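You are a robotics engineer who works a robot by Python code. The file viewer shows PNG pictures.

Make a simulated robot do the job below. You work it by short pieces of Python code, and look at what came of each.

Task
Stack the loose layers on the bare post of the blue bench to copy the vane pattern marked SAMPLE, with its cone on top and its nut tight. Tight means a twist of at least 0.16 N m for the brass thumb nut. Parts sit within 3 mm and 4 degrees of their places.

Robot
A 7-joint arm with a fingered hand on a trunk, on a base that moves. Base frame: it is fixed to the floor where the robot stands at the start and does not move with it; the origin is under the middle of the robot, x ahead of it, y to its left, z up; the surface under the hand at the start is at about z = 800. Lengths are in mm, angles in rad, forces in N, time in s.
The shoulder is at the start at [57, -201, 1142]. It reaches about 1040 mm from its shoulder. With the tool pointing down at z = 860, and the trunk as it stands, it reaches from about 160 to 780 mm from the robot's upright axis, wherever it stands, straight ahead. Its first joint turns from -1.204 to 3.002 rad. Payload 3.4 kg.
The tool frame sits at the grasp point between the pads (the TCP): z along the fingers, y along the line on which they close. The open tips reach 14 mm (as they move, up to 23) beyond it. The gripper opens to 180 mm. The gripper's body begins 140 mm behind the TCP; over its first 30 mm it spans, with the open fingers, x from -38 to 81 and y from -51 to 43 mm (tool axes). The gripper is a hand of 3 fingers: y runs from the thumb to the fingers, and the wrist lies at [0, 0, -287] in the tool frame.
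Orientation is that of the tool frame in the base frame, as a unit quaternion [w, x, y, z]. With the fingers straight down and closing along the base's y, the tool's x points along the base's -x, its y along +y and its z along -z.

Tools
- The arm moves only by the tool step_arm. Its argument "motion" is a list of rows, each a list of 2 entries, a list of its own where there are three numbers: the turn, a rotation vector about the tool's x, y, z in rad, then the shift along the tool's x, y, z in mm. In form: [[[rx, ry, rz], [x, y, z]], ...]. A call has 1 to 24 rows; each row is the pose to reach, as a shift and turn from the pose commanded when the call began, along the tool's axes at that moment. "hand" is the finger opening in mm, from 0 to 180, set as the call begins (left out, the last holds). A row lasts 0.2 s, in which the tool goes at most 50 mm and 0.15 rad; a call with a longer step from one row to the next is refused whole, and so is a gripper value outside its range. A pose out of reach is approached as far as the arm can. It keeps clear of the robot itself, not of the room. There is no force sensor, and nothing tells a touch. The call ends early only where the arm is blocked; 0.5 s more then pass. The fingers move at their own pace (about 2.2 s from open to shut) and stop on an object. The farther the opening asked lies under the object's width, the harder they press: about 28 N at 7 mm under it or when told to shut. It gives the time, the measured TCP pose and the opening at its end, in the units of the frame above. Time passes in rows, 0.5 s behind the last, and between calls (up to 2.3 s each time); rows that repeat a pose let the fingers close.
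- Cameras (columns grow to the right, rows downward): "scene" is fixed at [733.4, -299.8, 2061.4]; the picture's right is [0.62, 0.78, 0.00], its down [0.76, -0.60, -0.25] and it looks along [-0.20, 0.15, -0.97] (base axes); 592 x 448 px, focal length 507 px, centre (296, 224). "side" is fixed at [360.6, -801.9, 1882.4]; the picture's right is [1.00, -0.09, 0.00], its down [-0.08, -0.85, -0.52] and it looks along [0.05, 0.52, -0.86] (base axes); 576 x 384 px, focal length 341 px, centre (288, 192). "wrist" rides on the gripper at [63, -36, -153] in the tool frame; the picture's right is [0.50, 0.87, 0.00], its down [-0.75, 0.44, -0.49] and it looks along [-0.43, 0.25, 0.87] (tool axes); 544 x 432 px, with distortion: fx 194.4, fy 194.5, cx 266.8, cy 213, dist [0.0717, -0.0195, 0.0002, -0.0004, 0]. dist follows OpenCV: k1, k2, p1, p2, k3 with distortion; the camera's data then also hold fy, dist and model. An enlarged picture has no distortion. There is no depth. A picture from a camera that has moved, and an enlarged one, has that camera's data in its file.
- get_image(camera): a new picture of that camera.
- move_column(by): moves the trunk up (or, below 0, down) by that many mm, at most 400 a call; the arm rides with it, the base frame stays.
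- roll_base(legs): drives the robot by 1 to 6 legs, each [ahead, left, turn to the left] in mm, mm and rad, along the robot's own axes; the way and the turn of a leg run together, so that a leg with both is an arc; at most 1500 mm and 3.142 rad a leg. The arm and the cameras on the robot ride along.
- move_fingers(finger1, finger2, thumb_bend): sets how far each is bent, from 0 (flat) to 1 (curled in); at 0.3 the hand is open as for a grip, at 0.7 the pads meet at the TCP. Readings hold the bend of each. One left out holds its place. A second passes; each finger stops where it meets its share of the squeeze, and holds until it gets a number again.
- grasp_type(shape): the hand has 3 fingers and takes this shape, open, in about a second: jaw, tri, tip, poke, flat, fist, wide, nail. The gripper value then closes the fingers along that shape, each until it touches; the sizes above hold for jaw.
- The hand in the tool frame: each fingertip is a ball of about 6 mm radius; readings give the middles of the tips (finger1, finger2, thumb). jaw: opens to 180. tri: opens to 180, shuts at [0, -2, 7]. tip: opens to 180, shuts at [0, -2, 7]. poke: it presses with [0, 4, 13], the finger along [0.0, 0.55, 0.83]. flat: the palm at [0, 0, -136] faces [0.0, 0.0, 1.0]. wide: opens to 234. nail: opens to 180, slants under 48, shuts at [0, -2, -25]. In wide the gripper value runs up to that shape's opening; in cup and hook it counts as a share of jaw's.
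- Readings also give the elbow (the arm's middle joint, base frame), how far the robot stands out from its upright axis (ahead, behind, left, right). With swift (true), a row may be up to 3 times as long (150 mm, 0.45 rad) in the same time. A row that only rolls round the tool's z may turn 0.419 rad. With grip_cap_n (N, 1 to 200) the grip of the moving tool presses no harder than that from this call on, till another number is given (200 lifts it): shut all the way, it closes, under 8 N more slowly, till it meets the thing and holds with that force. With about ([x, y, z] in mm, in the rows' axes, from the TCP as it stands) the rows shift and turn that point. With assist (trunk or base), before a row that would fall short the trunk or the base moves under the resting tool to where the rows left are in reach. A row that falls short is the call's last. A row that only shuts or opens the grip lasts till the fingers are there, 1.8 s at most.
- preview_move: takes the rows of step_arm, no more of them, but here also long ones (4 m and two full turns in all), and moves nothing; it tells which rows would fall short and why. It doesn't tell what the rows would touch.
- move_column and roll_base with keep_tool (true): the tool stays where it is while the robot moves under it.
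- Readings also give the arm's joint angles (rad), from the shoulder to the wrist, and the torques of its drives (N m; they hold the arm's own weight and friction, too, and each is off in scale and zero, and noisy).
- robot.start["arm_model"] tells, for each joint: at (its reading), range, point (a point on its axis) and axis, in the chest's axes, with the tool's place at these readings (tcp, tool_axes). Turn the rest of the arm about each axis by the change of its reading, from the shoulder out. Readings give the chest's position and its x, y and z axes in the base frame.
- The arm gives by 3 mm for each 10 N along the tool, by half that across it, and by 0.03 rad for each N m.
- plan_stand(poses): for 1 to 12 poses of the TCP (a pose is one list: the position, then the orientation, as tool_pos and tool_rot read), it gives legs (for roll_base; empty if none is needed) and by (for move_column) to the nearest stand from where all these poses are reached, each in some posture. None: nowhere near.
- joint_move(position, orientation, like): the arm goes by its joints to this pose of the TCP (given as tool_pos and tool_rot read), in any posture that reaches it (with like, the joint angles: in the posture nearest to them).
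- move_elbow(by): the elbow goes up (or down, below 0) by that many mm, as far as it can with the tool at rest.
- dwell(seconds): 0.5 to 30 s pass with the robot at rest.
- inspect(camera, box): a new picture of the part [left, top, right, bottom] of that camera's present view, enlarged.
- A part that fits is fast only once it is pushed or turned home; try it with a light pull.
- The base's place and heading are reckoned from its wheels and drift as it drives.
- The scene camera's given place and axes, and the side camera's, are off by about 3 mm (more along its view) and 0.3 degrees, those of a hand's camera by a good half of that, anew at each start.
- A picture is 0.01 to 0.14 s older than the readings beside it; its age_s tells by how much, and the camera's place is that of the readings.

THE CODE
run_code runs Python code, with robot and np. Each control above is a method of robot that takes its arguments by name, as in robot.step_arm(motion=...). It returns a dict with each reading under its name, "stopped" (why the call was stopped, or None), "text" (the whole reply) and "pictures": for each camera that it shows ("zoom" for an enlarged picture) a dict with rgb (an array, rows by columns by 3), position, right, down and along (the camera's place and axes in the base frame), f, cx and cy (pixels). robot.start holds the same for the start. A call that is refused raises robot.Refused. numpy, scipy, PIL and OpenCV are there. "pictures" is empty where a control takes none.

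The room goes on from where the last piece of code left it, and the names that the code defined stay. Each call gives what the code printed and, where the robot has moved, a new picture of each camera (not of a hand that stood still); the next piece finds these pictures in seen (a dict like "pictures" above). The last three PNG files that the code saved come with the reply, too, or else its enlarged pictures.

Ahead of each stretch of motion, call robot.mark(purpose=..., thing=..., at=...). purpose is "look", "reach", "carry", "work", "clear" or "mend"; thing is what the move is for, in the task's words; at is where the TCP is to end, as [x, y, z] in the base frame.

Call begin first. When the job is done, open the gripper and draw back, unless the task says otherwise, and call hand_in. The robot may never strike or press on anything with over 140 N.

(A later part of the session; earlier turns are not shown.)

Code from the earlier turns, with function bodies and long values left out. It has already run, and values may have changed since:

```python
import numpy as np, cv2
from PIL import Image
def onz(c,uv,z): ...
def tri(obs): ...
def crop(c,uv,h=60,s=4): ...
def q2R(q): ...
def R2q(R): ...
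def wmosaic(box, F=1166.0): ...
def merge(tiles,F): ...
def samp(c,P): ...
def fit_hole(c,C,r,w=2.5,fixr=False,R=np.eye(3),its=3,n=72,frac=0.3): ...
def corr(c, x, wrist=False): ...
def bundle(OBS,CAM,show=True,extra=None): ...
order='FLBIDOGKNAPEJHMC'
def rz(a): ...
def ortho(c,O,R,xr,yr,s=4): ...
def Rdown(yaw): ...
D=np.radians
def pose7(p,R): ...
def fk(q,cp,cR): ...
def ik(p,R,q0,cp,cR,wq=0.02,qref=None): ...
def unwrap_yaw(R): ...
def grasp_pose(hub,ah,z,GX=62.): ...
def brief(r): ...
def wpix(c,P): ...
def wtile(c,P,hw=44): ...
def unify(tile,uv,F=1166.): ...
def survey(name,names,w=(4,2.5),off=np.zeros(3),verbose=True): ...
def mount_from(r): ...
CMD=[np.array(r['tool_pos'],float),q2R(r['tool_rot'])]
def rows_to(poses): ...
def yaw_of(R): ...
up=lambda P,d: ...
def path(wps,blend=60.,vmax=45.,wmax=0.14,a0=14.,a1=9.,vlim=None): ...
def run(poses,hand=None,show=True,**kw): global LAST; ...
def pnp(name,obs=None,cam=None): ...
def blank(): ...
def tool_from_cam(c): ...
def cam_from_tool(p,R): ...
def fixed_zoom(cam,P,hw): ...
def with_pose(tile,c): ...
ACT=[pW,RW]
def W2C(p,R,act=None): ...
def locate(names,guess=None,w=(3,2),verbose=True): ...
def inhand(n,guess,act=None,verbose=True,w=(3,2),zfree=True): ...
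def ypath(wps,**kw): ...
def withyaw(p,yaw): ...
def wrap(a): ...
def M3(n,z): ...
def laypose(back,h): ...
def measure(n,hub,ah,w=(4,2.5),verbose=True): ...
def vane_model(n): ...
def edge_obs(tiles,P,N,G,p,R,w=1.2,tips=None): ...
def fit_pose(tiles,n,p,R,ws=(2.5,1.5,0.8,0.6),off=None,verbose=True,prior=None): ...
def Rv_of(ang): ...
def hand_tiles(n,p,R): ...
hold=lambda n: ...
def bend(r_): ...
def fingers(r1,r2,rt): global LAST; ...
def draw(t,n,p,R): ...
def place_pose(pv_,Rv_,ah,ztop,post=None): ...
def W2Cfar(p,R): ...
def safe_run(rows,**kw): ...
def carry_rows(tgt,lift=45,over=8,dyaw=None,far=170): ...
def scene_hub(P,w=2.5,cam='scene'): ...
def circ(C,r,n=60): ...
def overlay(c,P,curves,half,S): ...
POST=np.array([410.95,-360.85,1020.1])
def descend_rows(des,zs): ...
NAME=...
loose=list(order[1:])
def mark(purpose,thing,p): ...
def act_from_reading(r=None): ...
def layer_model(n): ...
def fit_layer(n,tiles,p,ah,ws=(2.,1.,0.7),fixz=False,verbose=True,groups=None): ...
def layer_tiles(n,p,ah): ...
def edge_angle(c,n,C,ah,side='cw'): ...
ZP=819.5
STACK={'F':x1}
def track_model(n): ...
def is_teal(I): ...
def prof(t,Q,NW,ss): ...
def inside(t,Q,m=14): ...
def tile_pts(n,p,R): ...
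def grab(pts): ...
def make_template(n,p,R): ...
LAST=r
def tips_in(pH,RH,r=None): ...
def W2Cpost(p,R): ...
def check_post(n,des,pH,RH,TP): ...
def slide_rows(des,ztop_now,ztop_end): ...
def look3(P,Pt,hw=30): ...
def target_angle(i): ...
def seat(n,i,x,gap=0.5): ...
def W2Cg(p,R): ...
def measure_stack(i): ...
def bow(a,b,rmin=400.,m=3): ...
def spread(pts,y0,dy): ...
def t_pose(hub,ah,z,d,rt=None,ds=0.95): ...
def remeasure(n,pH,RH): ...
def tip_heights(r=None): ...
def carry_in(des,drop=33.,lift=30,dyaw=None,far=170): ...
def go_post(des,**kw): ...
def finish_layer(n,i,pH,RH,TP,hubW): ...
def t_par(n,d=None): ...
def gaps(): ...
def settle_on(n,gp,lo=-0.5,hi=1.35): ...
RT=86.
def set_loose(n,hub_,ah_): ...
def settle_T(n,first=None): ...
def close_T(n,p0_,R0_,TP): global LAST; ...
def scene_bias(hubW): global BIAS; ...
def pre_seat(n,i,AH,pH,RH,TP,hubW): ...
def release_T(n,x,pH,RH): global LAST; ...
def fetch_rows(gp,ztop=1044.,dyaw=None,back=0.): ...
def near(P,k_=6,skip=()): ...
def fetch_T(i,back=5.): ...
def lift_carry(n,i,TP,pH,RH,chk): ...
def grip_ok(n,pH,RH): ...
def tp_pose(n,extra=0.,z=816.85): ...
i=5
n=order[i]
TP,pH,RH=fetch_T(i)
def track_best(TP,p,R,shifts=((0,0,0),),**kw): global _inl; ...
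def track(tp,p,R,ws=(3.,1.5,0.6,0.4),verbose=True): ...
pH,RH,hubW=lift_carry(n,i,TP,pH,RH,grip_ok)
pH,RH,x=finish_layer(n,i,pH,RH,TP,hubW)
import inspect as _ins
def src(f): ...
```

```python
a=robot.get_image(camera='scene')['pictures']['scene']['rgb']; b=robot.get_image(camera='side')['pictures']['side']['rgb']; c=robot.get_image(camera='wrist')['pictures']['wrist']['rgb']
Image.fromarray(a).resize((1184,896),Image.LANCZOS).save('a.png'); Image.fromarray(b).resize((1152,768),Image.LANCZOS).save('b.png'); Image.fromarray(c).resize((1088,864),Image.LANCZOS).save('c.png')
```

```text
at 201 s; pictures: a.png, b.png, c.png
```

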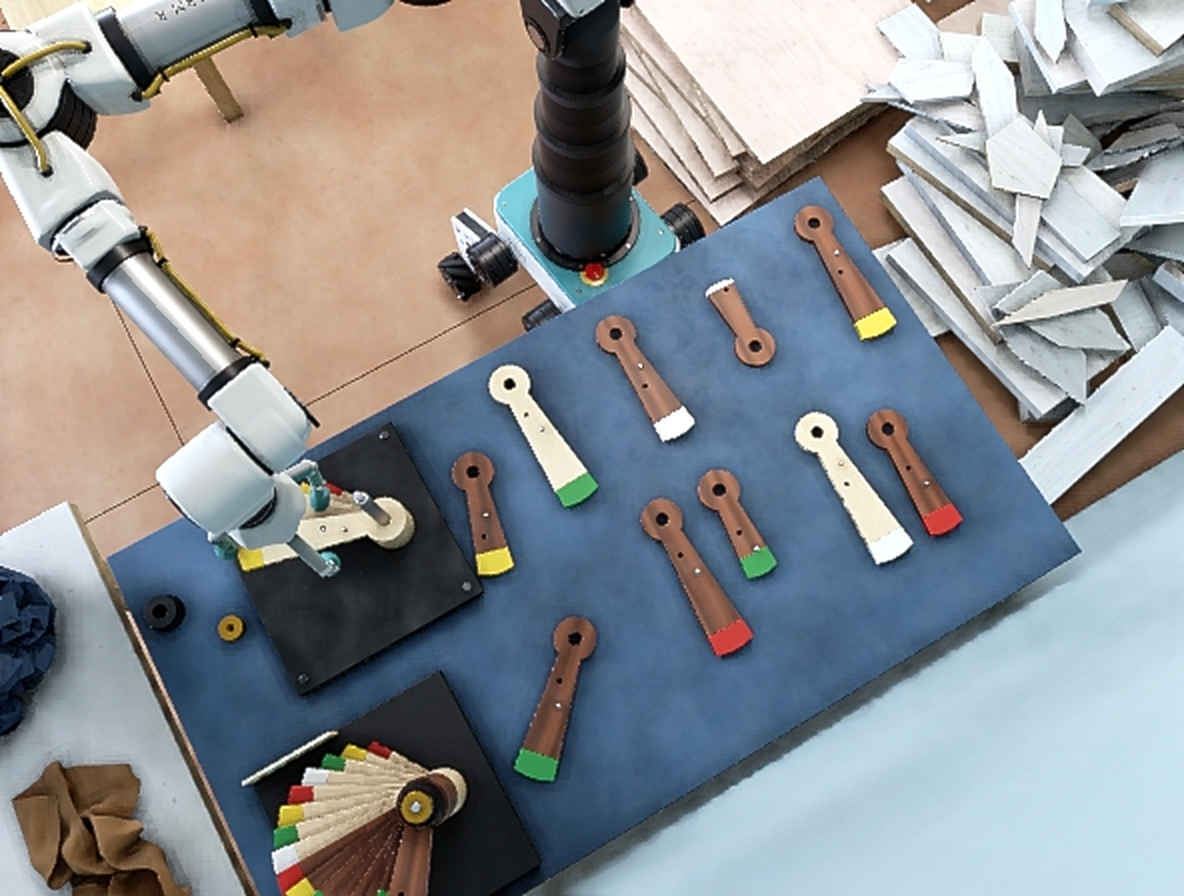

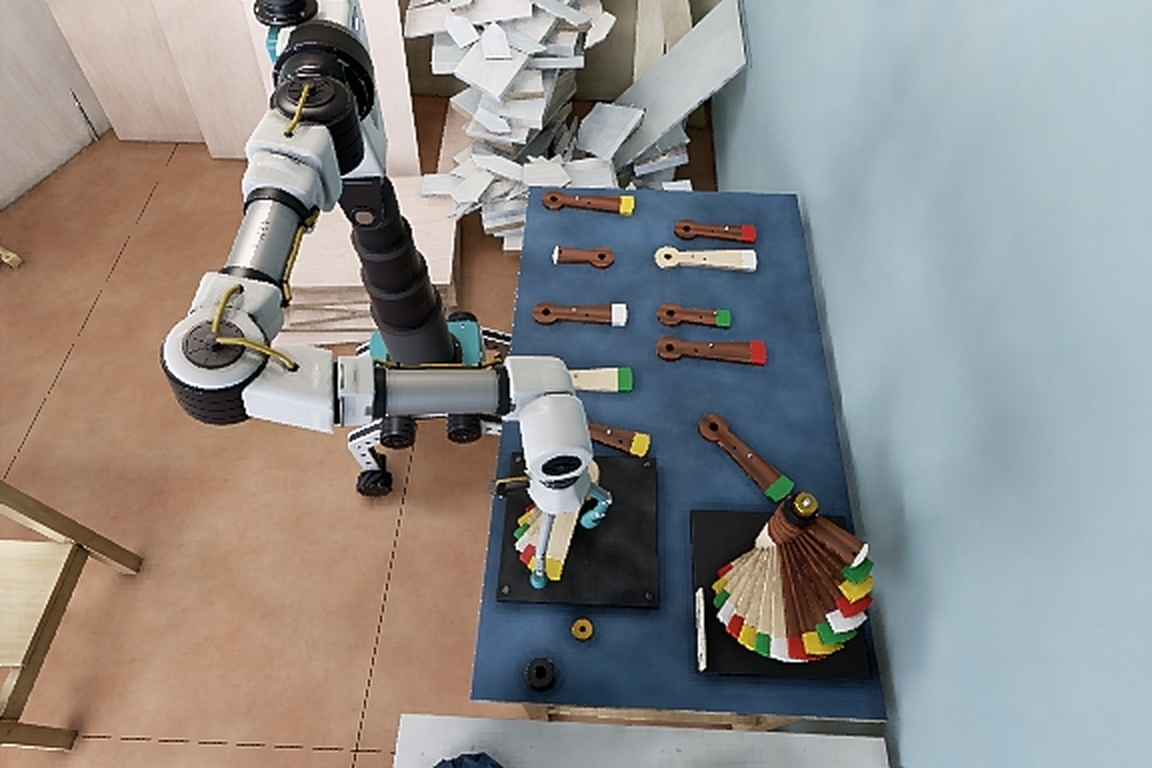

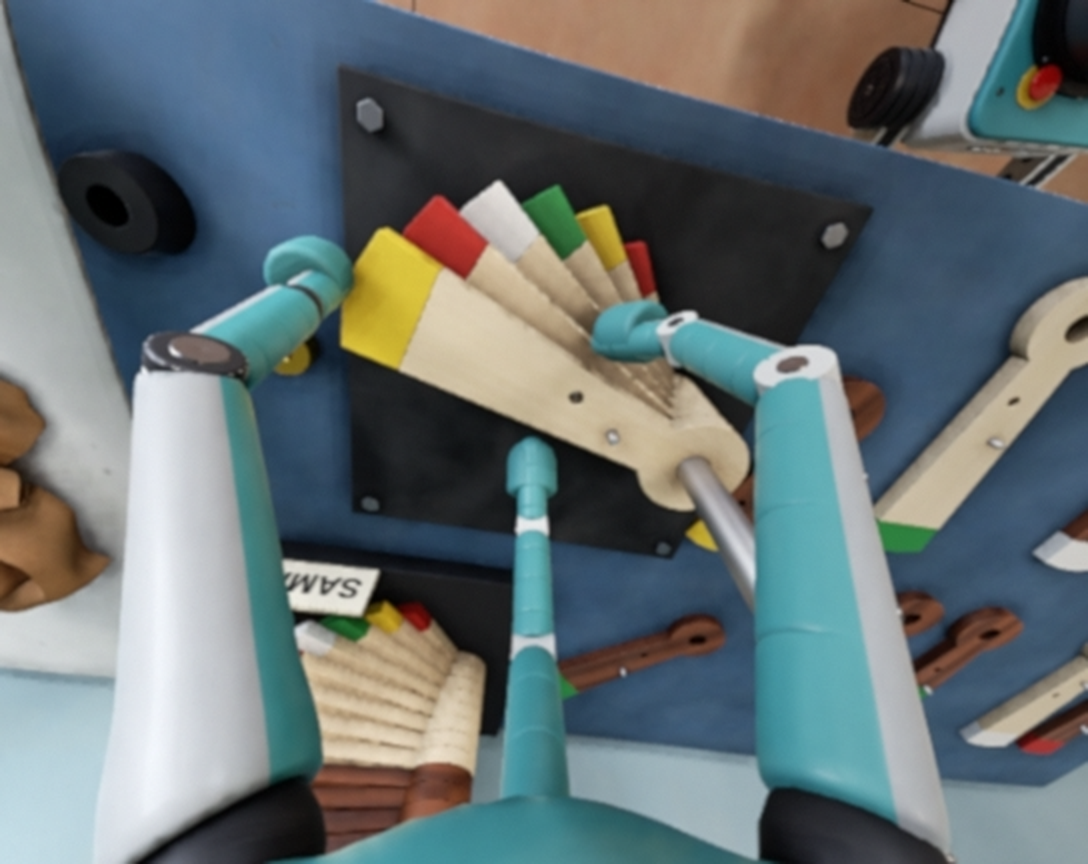

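```python
i=6; n=order[i]
print(NAME[n], RT)
TP,pH,RH=fetch_T(i)
blank()
```

```text
layer 7 (light, green tip) 86.0
21 26
t 205.4 stop None pos [449.1, -148.5, 839.6] yaw -96.00 z-axis [-0.007, 0.0018] w 94.7 tips [[29.2, 17.7, 7.7], [-30.5, 18.0, 8.0], [0.7, -88.4, 8.3]]
   q [1.337, 1.403, -1.763, 2.307, 1.232, -1.283, -2.075] tq [10.7, 5.12, 8.51, 2.94, -1.03, -0.01, -0.05] elbow [178.5, -360.5, 1242.3] chest [69.7, 202.2, 1273.7] base [58.5, 211.5, 0.003]
   rows 21 meas-cmd [-0.68  1.28 -1.05] [0.001, -0.0004, -0.0003]
locate w51 ['Ghub', 'Ghole', 'Hhub', 'Nhole', 'Ehole', 'Chub', 'Chole', 'Jhub'] rms px 0.14 
   tool [ 449.61 -145.09  841.86] yaw -95.62 z [-0.0068, 0.0029] vs guess [ 0.42  0.45 -0.99] [0.0022, -0.0005, 0.0012]
layer O hub [ 411.19 -361.47  879.01] angle -119.06 inl 460 / 508 bias -0.05
   off sample: -0.06 deg, z -0.49
t 207.0 stop None pos [441.8, -148.1, 815.2] yaw -96.00 z-axis [-0.007, 0.0018] w 94.8 tips [[29.2, 17.7, 7.7], [-30.5, 18.0, 8.0], [0.7, -88.4, 8.3]]
   q [1.283, 1.396, -1.789, 2.299, 1.168, -1.232, -2.056] tq [10.34, 6.28, 8.08, 3.74, -0.93, -0.02, 0.02] elbow [177.7, -361.3, 1238.0] chest [69.6, 202.3, 1273.7] base [58.5, 211.5, 0.003]
   rows 6 meas-cmd [ 0.4   1.33 -0.14] [0.0032, -0.0009, 0.0009]
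locate w52 ['Hhub', 'Ehole', 'Nhub', 'Mhub', 'Chole', 'Khub'] rms px 0.13 
   tool [ 441.03 -144.72  817.19] yaw -95.64 z [-0.0057, 0.0028] vs guess [-0.19  0.02  0.34] [0.0021, -0.0017, 0.0008]
   gaps [1.08 1.22 0.52]
measure G [ 344.26 -135.3   811.68] ah -9.19 rh 47.00 8.40818851323851 1.0 3.33414787075559 1.0
flat [ 0.15 97.19  6.09] -86.45274121663881
   tips in vane [[81.1, -24.1, -2.1], [77.1, 35.5, -2.3], [185.3, 10.9, -3.3]]
t 208.7 stop None pos [441.8, -147.9, 815.5] yaw -96.00 z-axis [-0.007, 0.0018] w 86.3 tips [[21.9, 12.1, 7.7], [-22.2, 12.3, 7.6], [-0.2, -87.0, 8.6]]
   q [1.283, 1.396, -1.789, 2.3, 1.166, -1.232, -2.056] tq [10.06, 6.36, 7.81, 3.71, -0.73, -0.18, 0.03] elbow [177.7, -361.3, 1238.0] chest [69.6, 202.4, 1273.7] base [58.5, 211.5, 0.003]
track G hub [-0.58 95.98  6.21] ang -86.29 pitch 0.31 roll 0.11 inl 340 / 403 med 0.013
   tips in vane [[85.1, -17.0, -2.0], [82.1, 27.0, -1.8], [182.6, 11.5, -3.4]]
   thumb to end 4.0 ok
at 209 s; pictures: scene, wrist, side, c.png
```

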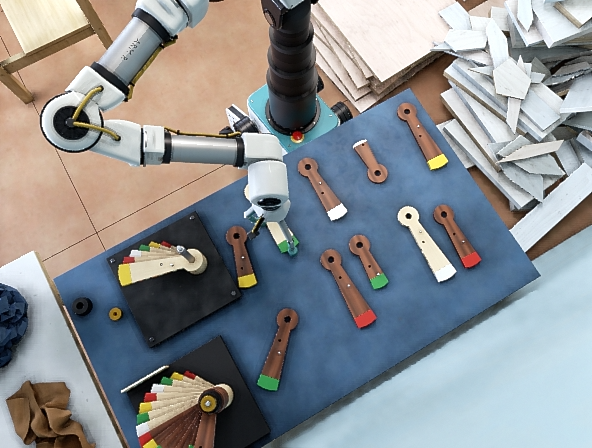

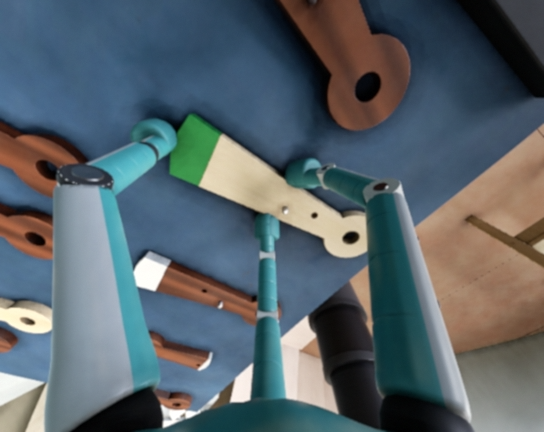

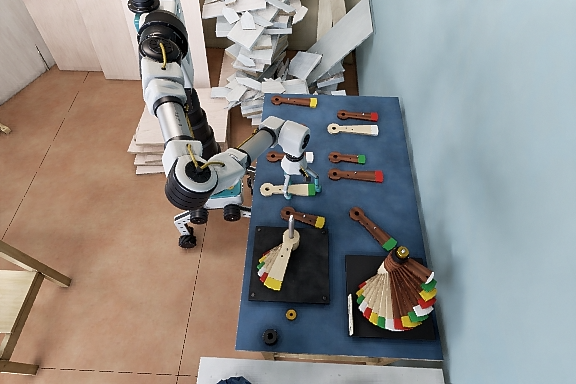

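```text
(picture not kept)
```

```python
pH,RH,hubW=lift_carry(n,i,TP,pH,RH,grip_ok)
blank()
```

```text
t 210.0 stop None pos [440.3, -148.6, 839.6] yaw -96.16 z-axis [-0.007, 0.0018] w 86.1 tips [[22.1, 11.7, 9.7], [-22.2, 12.3, 7.6], [-0.2, -87.0, 8.6]]
   q [1.314, 1.424, -1.752, 2.335, 1.216, -1.281, -2.066] tq [11.19, 5.64, 9.0, 2.85, -0.89, -0.16, -0.06] elbow [172.4, -364.5, 1245.1] chest [69.6, 202.3, 1273.7] base [58.5, 211.5, 0.003]
   rows 4 meas-cmd [-1.1   0.83 -0.74] [0.0032, -0.0009, -0.0019]
track G hub [-0.41 96.33  6.23] ang -86.31 pitch 0.25 roll -0.13 inl 319 / 403 med 0.018
   tips in vane [[85.9, -17.0, -3.8], [82.4, 27.2, -1.8], [182.9, 11.6, -3.2]]
   thumb to end 4.3 ok
   carry rows 17 +4
t 215.1 stop None pos [377.4, -456.2, 1014.0] yaw 161.36 z-axis [0.002, -0.0003] w 86.1 tips [[22.1, 11.7, 9.7], [-22.2, 12.3, 7.6], [-0.2, -87.0, 8.6]]
   q [1.569, 1.836, -1.468, 1.894, 1.597, -1.644, -1.185] tq [4.59, 0.98, 10.97, 0.53, -1.0, -0.15, 0.04] elbow [15.4, -370.2, 1278.5] chest [67.4, 202.4, 1274.3] base [58.5, 211.5, 0.003]
   rows 21 meas-cmd [-2.6   0.52  0.51] [-0.0052, -0.0023, 0.0013]
locate w53 ['Phub', 'Phole', 'Ehub', 'Ehole', 'Chub', 'Khub', 'Khole'] rms px 0.12 
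   tool [ 379.44 -452.32 1015.58] yaw 161.69 z [0.0013, 0.0005] vs guess [-0.87 -0.11 -0.21] [-0.0044, -0.0017, 0.0]
track G hub [-0.32 96.21  6.09] ang -86.35 pitch 0.26 roll -0.12 inl 213 / 403 med 0.027
   hub W [ 409.97 -361.08 1009.57] minus post [-0.98 -0.23] angle -111.96 tilt [-0.09  0.26]
   scene [-0.77 -0.06] 8.45 0.9861111111111112
   tips in vane [[85.7, -17.0, -4.0], [82.3, 27.2, -1.9], [182.8, 11.5, -3.4]]
   bias [-0.12  0.18  0.  ]
at 215 s; pictures: scene, wrist, side, c.png
```

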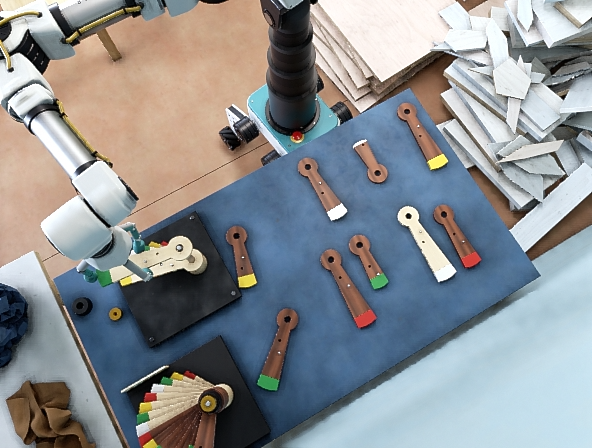

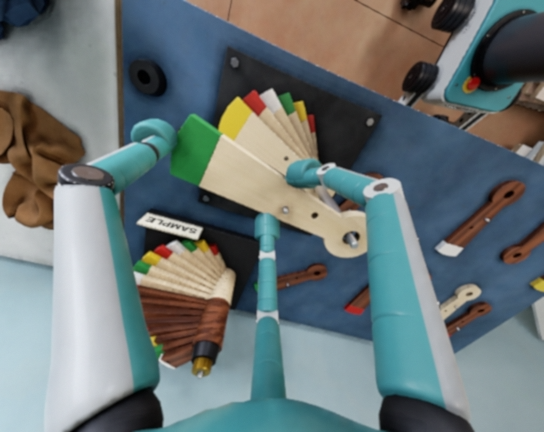

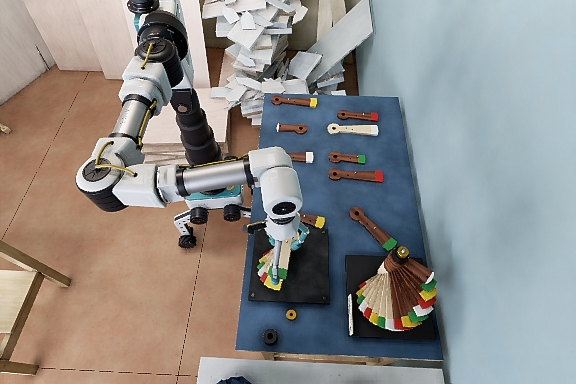

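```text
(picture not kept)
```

```python
pH,RH,x=finish_layer(n,i,pH,RH,TP,hubW)
release_T(n,x,pH,RH)
```

```text
t 217.5 stop None pos [378.9, -456.8, 904.5] yaw 161.25 z-axis [-0.0026, 0.0085] w 86.1 tips [[22.1, 11.7, 9.7], [-22.2, 12.3, 7.6], [-0.2, -87.0, 8.6]]
   q [1.491, 1.808, -1.695, 1.861, 1.534, -1.351, -1.189] tq [5.37, 2.82, 10.5, 1.19, -0.89, 0.07, 0.0] elbow [30.7, -371.1, 1275.7] chest [67.8, 201.3, 1274.7] base [58.5, 211.5, 0.003]
   rows 10 meas-cmd [-1.85 -0.17  0.45] [-0.001, 0.0007, 0.0002]
track G hub [-0.26 96.06  6.12] ang -86.42 pitch 0.08 roll -0.73 inl 166 / 403 med 0.037
   by readings: hub [ 409.77 -362.29  900.58] angle -112.00
layer G hub [ 410.83 -360.78  900.29] angle -111.84 inl 224 / 277 bias -0.08
   seat: turn -0.16 dz -10.3
t 218.9 stop None pos [379.1, -455.0, 894.8] yaw 161.25 z-axis [-0.002, 0.0125] w 86.3 tips [[22.1, 11.7, 9.7], [-22.2, 12.3, 7.6], [-0.2, -87.0, 8.6]]
   q [1.478, 1.801, -1.712, 1.855, 1.529, -1.321, -1.187] tq [4.51, 3.05, 10.01, 2.1, -0.42, 0.19, 0.0] elbow [29.1, -371.6, 1275.1] chest [67.7, 201.1, 1274.7] base [58.5, 211.5, 0.003]
   rows 5 meas-cmd [-1.49  1.59  1.04] [0.0029, 0.0001, 0.003]
layer G hub [ 411.67 -360.72  892.22] angle -111.98 inl 214 / 278 bias -0.08
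track G hub [-0.37 95.85  5.55] ang -86.33 pitch 0.02 roll -0.25 inl 191 / 403 med 0.025
Traceback (most recent call last):
  File "code96", line 1, in <module>
    pH,RH,x=finish_layer(n,i,pH,RH,TP,hubW)
            ~~~~~~~~~~~~^^^^^^^^^^^^^^^^^^^
  File "code72", line 7, in finish_layer
    assert abs(x[2]-(ZP+10*(i+1)))<2, 'seat check'
           ^^^^^^^^^^^^^^^^^^^^^^^^^
AssertionError: seat check
at 219 s; pictures: scene, wrist, side, 1367_zoom.png, 1368_zoom.png, 1369_zoom.png
```

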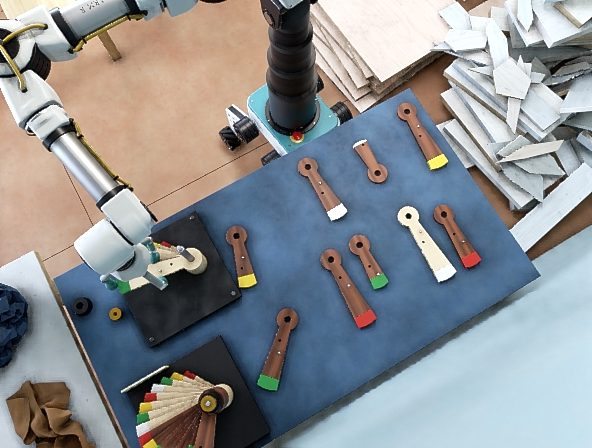

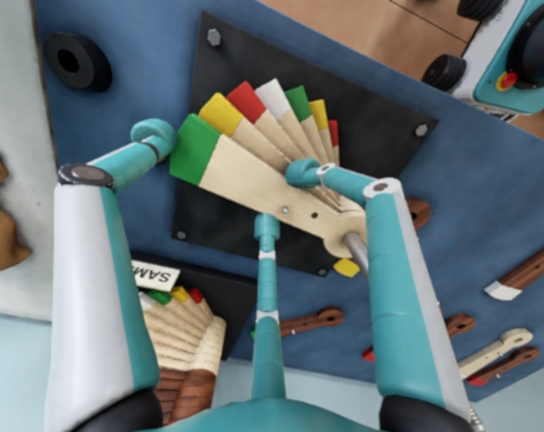

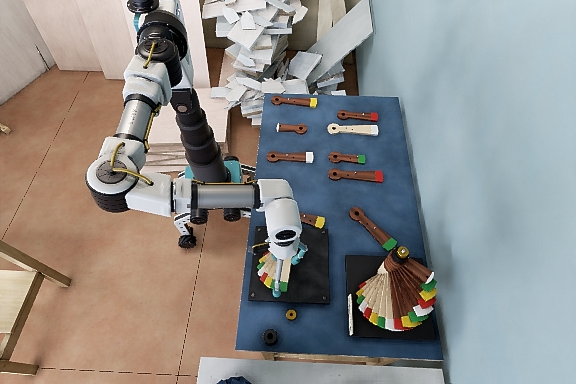

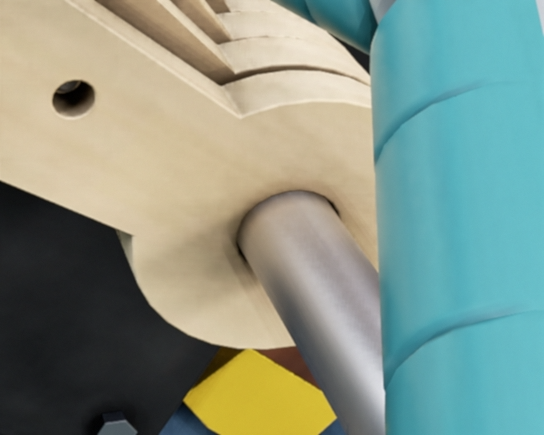

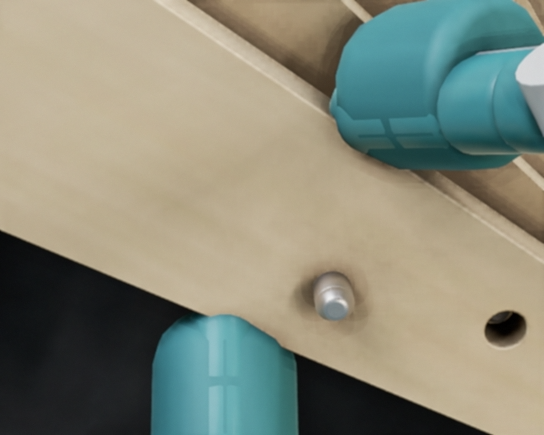

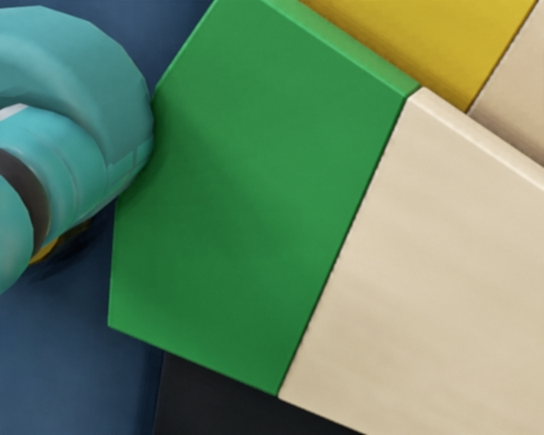

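```python
r=safe_run([(CMD[0]+[0,0,-1.6],CMD[1].copy())])
pz=np.r_[POST[:2],ZP+10*(i+1)]; AH=target_angle(i)
x=fit_layer(n,layer_tiles(n,pz,AH),pz,AH,ws=(2.,1.2,0.7))
assert abs(x[2]-pz[2])<2.2
release_T(n,x,pH,RH)
```

```text
t 219.5 stop None pos [379.0, -457.0, 893.4] yaw 161.25 z-axis [-0.002, 0.0125] w 86.0 tips [[22.1, 11.7, 9.7], [-22.2, 12.3, 7.6], [-0.2, -87.0, 8.6]]
   q [1.475, 1.803, -1.714, 1.855, 1.529, -1.316, -1.187] tq [4.33, 2.95, 9.79, 1.04, -0.59, 0.02, -0.08] elbow [29.1, -371.6, 1275.1] chest [67.7, 201.1, 1274.7] base [58.5, 211.5, 0.003]
   rows 1 meas-cmd [-1.59 -0.41  1.24] [0.0029, 0.0001, 0.003]
layer G hub [ 411.17 -360.64  890.55] angle -112.01 inl 211 / 277 bias -0.08
t 220.9 stop None pos [378.3, -456.9, 893.2] yaw 160.89 z-axis [-0.0023, 0.0105] w 92.5 tips [[30.4, 16.4, 9.6], [-29.8, 17.0, 7.9], [0.0, -86.5, 7.5]]
   q [1.473, 1.803, -1.716, 1.855, 1.525, -1.316, -1.18] tq [4.78, 2.33, 10.31, 1.83, -0.4, 0.21, -0.01] elbow [29.1, -371.6, 1275.1] chest [67.7, 201.0, 1274.7] base [58.5, 211.5, 0.003]
   tips in vane [[81.6, -25.6, -3.8], [77.2, 34.5, -2.2], [182.3, 11.3, -2.3]]
at 221 s; pictures: scene, wrist, side, c.png
```

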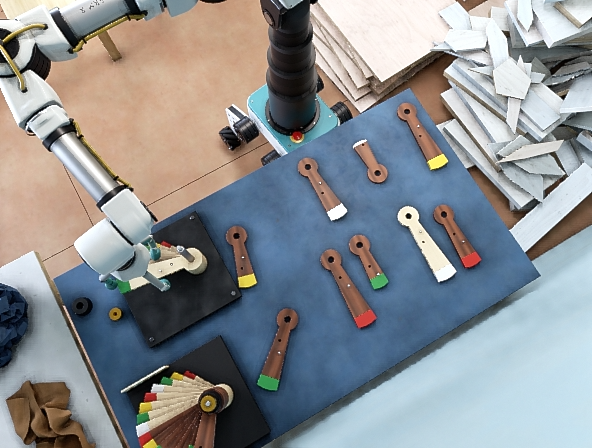

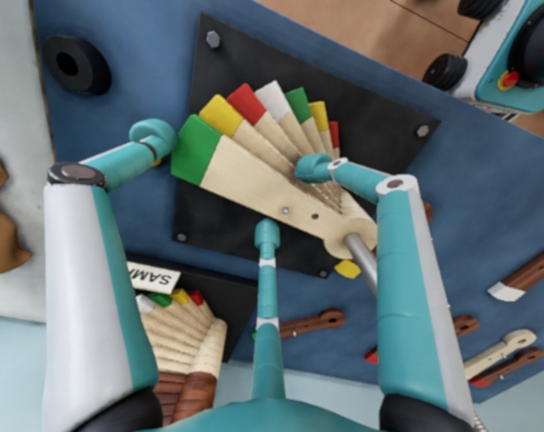

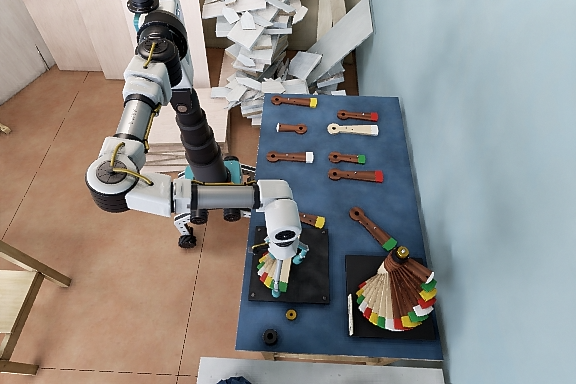

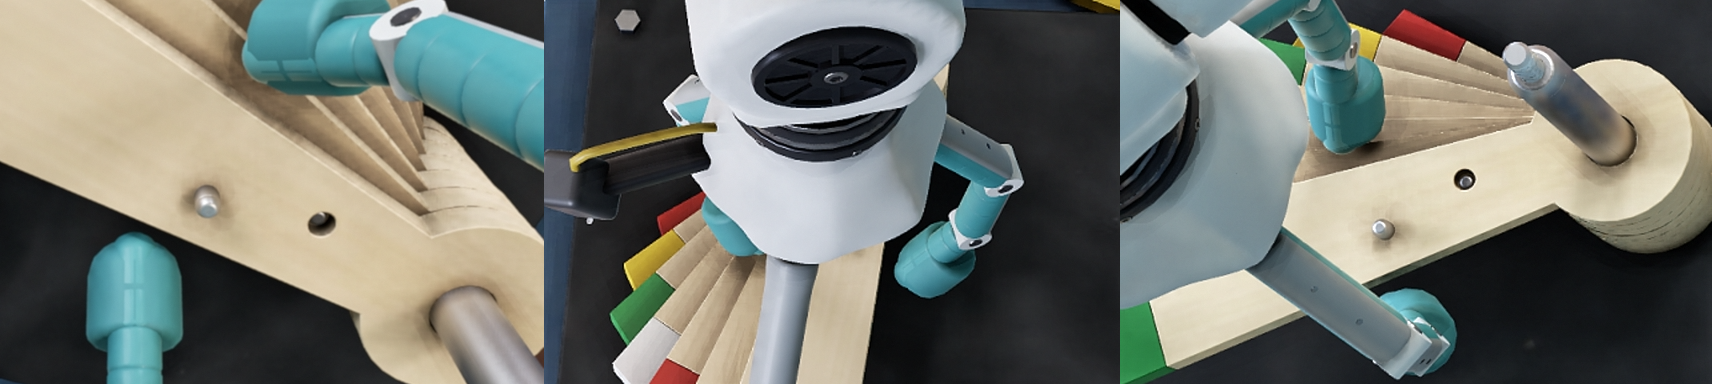

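```python
def finish_layer(n,i,pH,RH,TP,hubW):
    AH=target_angle(i)
    pH,RH,x=pre_seat(n,i,AH,pH,RH,TP,hubW)
    assert abs(x[2]-(ZP+10*(i+1)+11))<3.5 and abs(wrap(x[3]-AH))<D(2.5) and np.linalg.norm(x[:2]-POST[:2])<2, 'pre-seat check'
    x=seat(n,i,x,gap=-0.3)
    track(TP,pH,RH,ws=(2.5,1.,0.5,0.4))
    assert abs(x[2]-(ZP+10*(i+1)))<2.3, 'seat check'
    return pH,RH,x
i=7; n=order[i]
print(NAME[n], RT)
TP,pH,RH=fetch_T(i)
blank()
```

```text
layer 8 (light, white tip) 86.0
23 26
t 226.2 stop None pos [746.3, 115.6, 841.1] yaw -98.44 z-axis [-0.0085, 0.0006] w 94.5 tips [[30.6, 17.2, 8.6], [-31.7, 18.0, 6.8], [0.2, -87.9, 7.1]]
   q [1.391, 0.356, -1.623, 1.241, 1.429, -1.4, -2.089] tq [26.77, 1.74, 9.16, 1.91, -1.04, -0.03, 0.03] elbow [451.6, -95.4, 1195.7] chest [72.4, 207.3, 1274.7] base [58.5, 211.5, 0.003]
   rows 23 meas-cmd [0.4  0.51 0.45] [-0.0005, 0.0012, -0.0015]
locate w54 ['Jhole', 'Khub', 'Khole', 'Mhub', 'Mhole', 'Chole', 'Ahole'] rms px 0.07 
   tool [744.1  121.04 842.21] yaw -98.13 z [-0.0075, -0.0007] vs guess [-0.14  0.52 -0.64] [-0.0017, 0.0002, -0.0014]
layer G hub [ 411.18 -361.48  888.98] angle -111.80 inl 436 / 511 bias -0.05
   off sample: 0.20 deg, z -0.52
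t 227.8 stop None pos [739.4, 116.3, 815.6] yaw -98.60 z-axis [-0.0085, 0.0006] w 94.8 tips [[30.6, 17.2, 8.6], [-31.7, 18.0, 6.8], [0.2, -87.9, 7.1]]
   q [1.353, 0.356, -1.632, 1.243, 1.401, -1.368, -2.08] tq [26.37, 1.09, 9.07, 2.24, -0.94, -0.17, 0.04] elbow [446.2, -92.8, 1181.6] chest [72.3, 207.2, 1274.7] base [58.5, 211.5, 0.003]
   rows 6 meas-cmd [1.29 0.61 0.61] [-0.0022, 0.0013, -0.0057]
locate w55 ['Jhole', 'Mhub', 'Chub', 'Chole', 'Ahole'] rms px 0.14 
   tool [737.69 121.05 816.53] yaw -98.19 z [-0.0064, -0.0004] vs guess [ 1.37 -0.59 -0.32] [-0.0015, -0.0009, -0.0025]
   gaps [ 0.53  0.45 -0.17]
measure K [638.56 135.37 811.68] ah -11.50 rh 74.90 8.398158400569647 1.0 3.336149276522228 1.0
flat [ -0.06 100.12   5.48] -86.68897610225072
   tips in vane [[84.5, -25.8, -3.6], [80.1, 36.3, -1.9], [187.7, 10.6, -2.8]]
t 229.0 stop None pos [739.2, 116.3, 816.3] yaw -98.60 z-axis [-0.0085, 0.0006] w 86.1 tips [[22.7, 11.8, 8.7], [-21.7, 11.7, 9.0], [-0.1, -85.5, 6.6]]
   q [1.354, 0.354, -1.63, 1.241, 1.403, -1.37, -2.082] tq [25.14, 1.59, 7.86, 1.82, -0.65, -0.38, 0.01] elbow [446.2, -92.8, 1181.6] chest [71.9, 207.3, 1274.7] base [58.4, 211.5, 0.003]
track K hub [-0.26 98.48  6.97] ang -86.72 pitch 0.41 roll -0.03 inl 329 / 393 med 0.013
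   tips in vane [[87.8, -18.0, -2.3], [85.4, 26.4, -2.6], [183.7, 10.4, -0.9]]
   thumb to end 2.0 ok
at 229 s; pictures: scene, wrist, side, c.png
```

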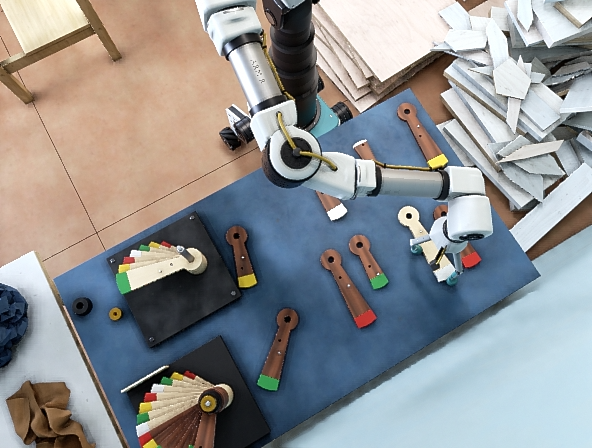

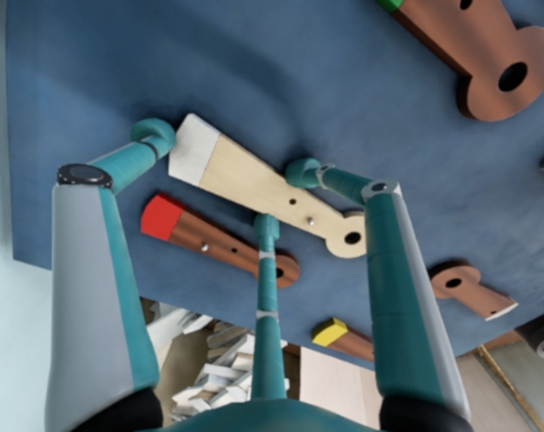

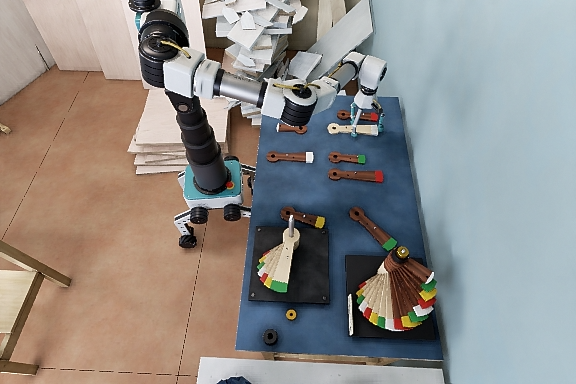

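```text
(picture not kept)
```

```python
pH,RH,hubW=lift_carry(n,i,TP,pH,RH,grip_ok)
blank()
```

```text
t 230.4 stop None pos [738.8, 115.8, 840.6] yaw -98.60 z-axis [-0.0085, 0.0006] w 86.0 tips [[21.8, 13.3, 9.3], [-21.9, 13.5, 8.7], [-0.1, -86.3, 8.4]]
   q [1.381, 0.375, -1.611, 1.283, 1.414, -1.408, -2.065] tq [27.51, 0.83, 9.78, 1.64, -0.92, -0.19, -0.06] elbow [449.3, -101.0, 1194.8] chest [72.4, 207.1, 1274.7] base [58.5, 211.5, 0.003]
   rows 4 meas-cmd [0.69 0.11 0.61] [-0.0022, 0.0013, -0.0057]
track K hub [  1.3  100.53   7.6 ] ang -87.21 pitch 0.57 roll -0.33 inl 326 / 393 med 0.017
   tips in vane [[88.1, -16.3, -2.5], [85.8, 27.4, -2.1], [186.5, 10.5, -2.7]]
   thumb to end 4.8 ok
   carry rows 19 +4
t 235.3 stop None pos [389.9, -463.3, 1015.0] yaw 167.71 z-axis [-0.0053, 0.0066] w 86.3 tips [[21.8, 13.3, 9.3], [-21.9, 13.5, 8.7], [-0.1, -86.3, 8.4]]
   q [1.567, 1.798, -1.464, 1.838, 1.599, -1.653, -1.314] tq [4.97, 2.06, 10.56, 1.15, -1.07, -0.03, -0.05] elbow [30.2, -371.0, 1281.1] chest [68.1, 202.3, 1274.2] base [58.5, 211.5, 0.003]
   rows 23 meas-cmd [-0.98  0.78  0.74] [-0.0046, 0.0023, 0.0034]
locate w56 ['Phub', 'Phole', 'Nhole', 'Ehub', 'Ehole', 'Chub', 'Chole'] rms px 0.07 
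   tool [ 390.58 -459.24 1017.21] yaw 168.04 z [-0.0052, 0.0066] vs guess [-0.63  0.26  0.65] [-0.0045, 0.0021, 0.002]
track K hub [  1.48 100.28   7.5 ] ang -87.38 pitch 0.48 roll -0.33 inl 217 / 393 med 0.032
   hub W [ 409.87 -360.79 1010.26] minus post [-1.08  0.06] angle -104.58 tilt [0.1  0.16]
   scene [-0.96  0.15] 8.45 0.9583333333333334
   tips in vane [[87.8, -16.3, -2.4], [85.6, 27.3, -2.1], [186.3, 10.1, -2.5]]
   bias [-0.07  0.09  0.  ]
at 235 s; pictures: scene, wrist, side, c.png
```

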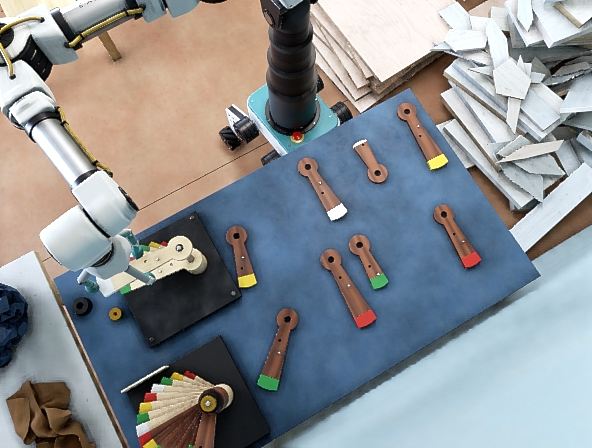

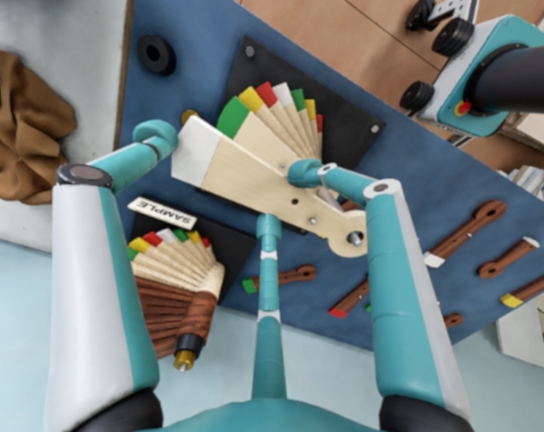

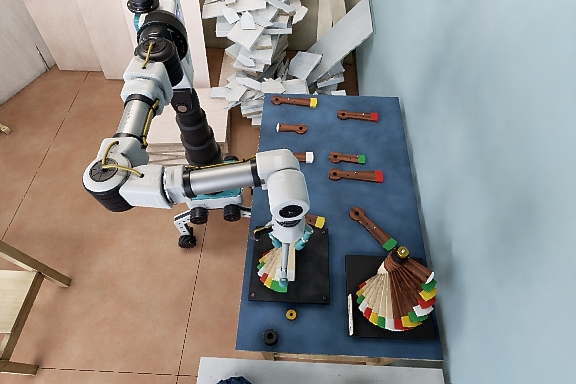

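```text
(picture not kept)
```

```python
pH,RH,x=finish_layer(n,i,pH,RH,TP,hubW)
release_T(n,x,pH,RH)
```

```text
t 237.7 stop None pos [390.4, -463.3, 915.2] yaw 167.26 z-axis [-0.0024, 0.0144] w 86.3 tips [[21.8, 13.3, 9.3], [-21.9, 13.5, 8.7], [-0.1, -86.3, 8.4]]
   q [1.501, 1.782, -1.674, 1.815, 1.55, -1.379, -1.312] tq [5.06, 3.66, 10.4, 1.09, -1.03, -0.02, 0.02] elbow [36.2, -374.2, 1276.8] chest [68.8, 201.2, 1276.1] base [58.4, 211.6, 0.003]
   rows 10 meas-cmd [-0.98  0.84  1.02] [0.0003, 0.0012, 0.0002]
track K hub [  1.29 100.43   8.84] ang -86.47 pitch 1.72 roll -4.97 inl 106 / 393 med 0.025
   by readings: hub [ 410.98 -361.42  909.22] angle -105.92
layer K hub [ 411.64 -360.87  910.83] angle -105.05 inl 284 / 366 bias 0.00
   seat: turn 0.20 dz -11.6
t 239.2 stop None pos [390.7, -463.4, 903.8] yaw 167.26 z-axis [0.0, 0.0181] w 86.3 tips [[21.8, 13.3, 9.3], [-21.9, 13.5, 8.7], [-0.1, -86.3, 8.4]]
   q [1.485, 1.775, -1.691, 1.806, 1.55, -1.346, -1.316] tq [4.7, 3.37, 9.86, 0.95, -0.62, 0.07, -0.05] elbow [39.4, -375.4, 1278.8] chest [68.6, 201.4, 1276.1] base [58.5, 211.5, 0.003]
   rows 5 meas-cmd [-0.47  0.79  1.24] [0.004, -0.0012, -0.0033]
layer K hub [ 411.46 -360.91  899.88] angle -104.95 inl 301 / 358 bias -0.01
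track K hub [  1.45 100.51   6.97] ang -86.35 pitch 1.58 roll -2.95 inl 114 / 393 med 0.032
t 240.2 stop None pos [390.5, -463.4, 903.3] yaw 167.14 z-axis [-0.0004, 0.0141] w 94.4 tips [[30.7, 18.0, 7.8], [-31.6, 17.5, 8.5], [-0.1, -87.5, 7.1]]
   q [1.484, 1.777, -1.693, 1.81, 1.546, -1.344, -1.311] tq [5.25, 4.01, 10.29, 0.59, -0.96, -0.11, -0.01] elbow [40.1, -374.3, 1278.4] chest [68.7, 201.5, 1276.1] base [58.5, 211.5, 0.003]
   tips in vane [[84.1, -24.3, 0.6], [80.7, 37.6, -5.4], [187.5, 12.6, -5.0]]
at 240 s; pictures: scene, wrist, side, c.png
```

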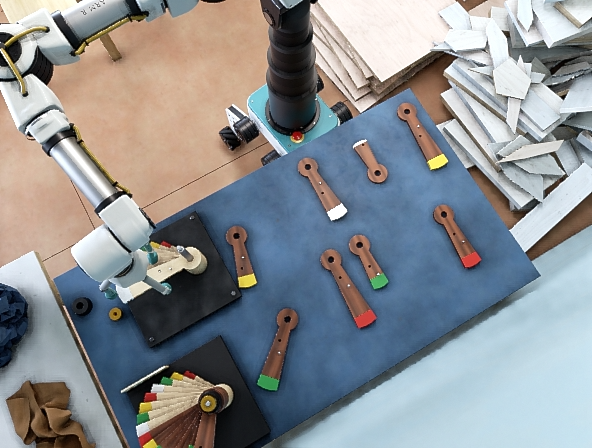

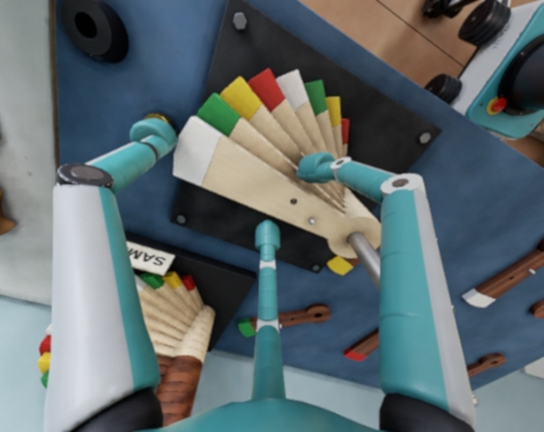

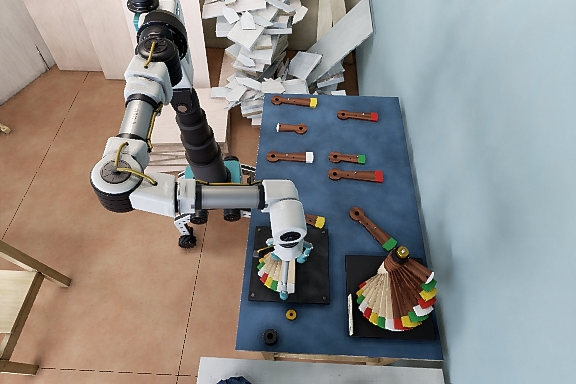

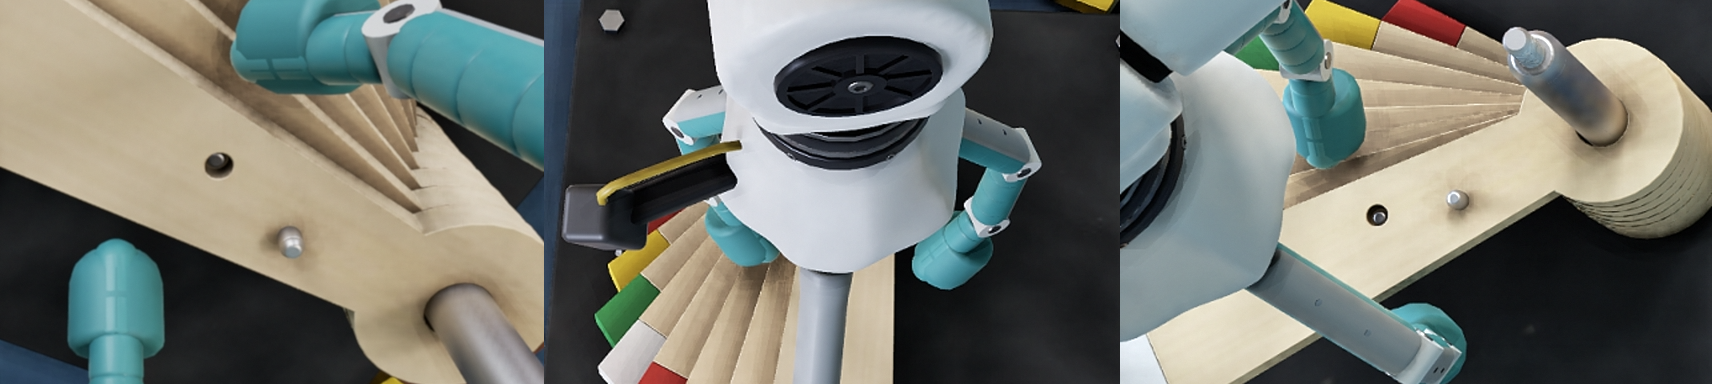

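```python
i=8; n=order[i]
print(NAME[n], RT)
TP,pH,RH=fetch_T(i)
blank()
```

```text
layer 9 (dark, red tip) 86.0
19 26
t 244.5 stop None pos [709.3, -111.8, 840.6] yaw -99.57 z-axis [-0.0072, -0.0008] w 94.4 tips [[30.7, 18.0, 7.8], [-31.6, 17.5, 8.5], [-0.1, -87.5, 7.1]]
   q [1.374, 0.794, -1.602, 1.436, 1.442, -1.37, -2.314] tq [23.42, 3.75, 9.79, 1.69, -1.06, 0.0, 0.03] elbow [372.6, -241.9, 1209.0] chest [70.9, 204.8, 1273.4] base [58.5, 211.5, 0.003]
   rows 19 meas-cmd [-0.26  0.78 -0.05] [-0.002, -0.0001, -0.0054]
locate w57 ['Nhub', 'Nhole', 'Mhub', 'Jhub', 'Jhole', 'Chub', 'Chole', 'Ahole'] rms px 0.14 
   tool [ 708.27 -107.1   842.66] yaw -99.22 z [-0.0068, 0.0012] vs guess [-0.55  0.2  -0.19] [-0.0, -0.0005, -0.0046]
layer K hub [ 410.92 -361.48  897.79] angle -104.32 inl 518 / 644 bias -0.03
   off sample: 0.68 deg, z -1.71
t 246.0 stop None pos [703.0, -110.6, 814.8] yaw -99.08 z-axis [-0.0069, 0.002] w 94.6 tips [[30.7, 18.0, 7.8], [-31.6, 17.5, 8.5], [-0.1, -87.5, 7.1]]
   q [1.333, 0.792, -1.607, 1.433, 1.415, -1.332, -2.318] tq [22.87, 4.12, 9.68, 1.94, -0.93, -0.07, 0.02] elbow [371.2, -240.2, 1196.8] chest [70.8, 204.8, 1273.4] base [58.5, 211.5, 0.003]
   rows 6 meas-cmd [0.8  0.93 0.26] [0.0008, -0.0009, -0.0016]
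locate w58 ['Mhub', 'Jhub', 'Jhole', 'Chub', 'Chole'] rms px 0.13 
   tool [ 702.24 -106.54  817.01] yaw -98.73 z [-0.0063, 0.0016] vs guess [ 1.33 -0.49  0.16] [0.0005, -0.001, 0.0039]
   gaps [0.96 1.   0.3 ]
measure N [604.18 -90.85 811.68] ah -12.50 rh 49.96 8.507629837974681 1.0 3.4401726386370033 1.0
flat [-0.63 99.27  5.97] -86.2252358528495
   tips in vane [[83.1, -25.9, -2.4], [79.5, 36.3, -3.0], [186.4, 11.8, -2.3]]
t 247.3 stop None pos [702.8, -111.8, 816.1] yaw -99.08 z-axis [-0.0069, 0.002] w 86.7 tips [[21.4, 11.8, 8.2], [-21.5, 11.6, 8.8], [-0.3, -87.7, 8.1]]
   q [1.333, 0.794, -1.607, 1.436, 1.415, -1.332, -2.316] tq [21.82, 4.18, 9.02, 2.08, -0.76, -0.17, 0.04] elbow [369.6, -241.2, 1198.3] chest [70.6, 204.9, 1273.4] base [58.4, 211.5, 0.003]
track N hub [-0.78 98.17  6.48] ang -86.17 pitch 0.36 roll 0.01 inl 367 / 425 med 0.010
   tips in vane [[87.6, -16.4, -2.3], [85.0, 26.4, -2.8], [185.5, 11.9, -2.8]]
   thumb to end 4.9 ok
at 247 s; pictures: scene, wrist, side, c.png
```

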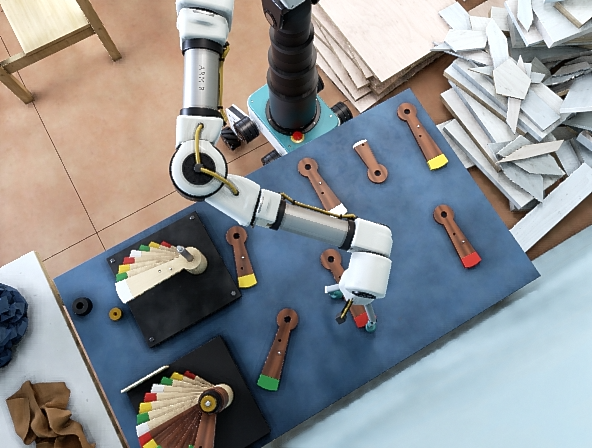

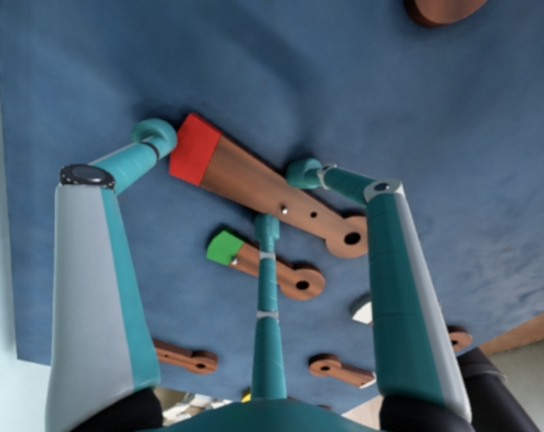

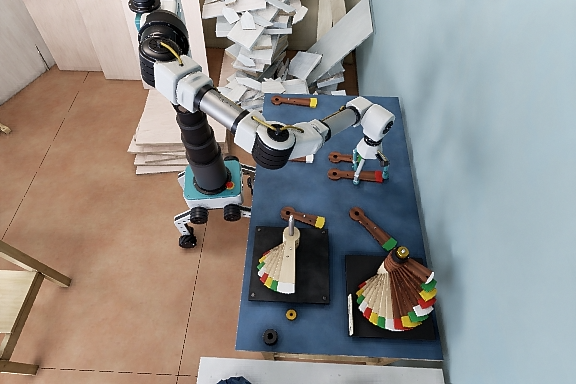

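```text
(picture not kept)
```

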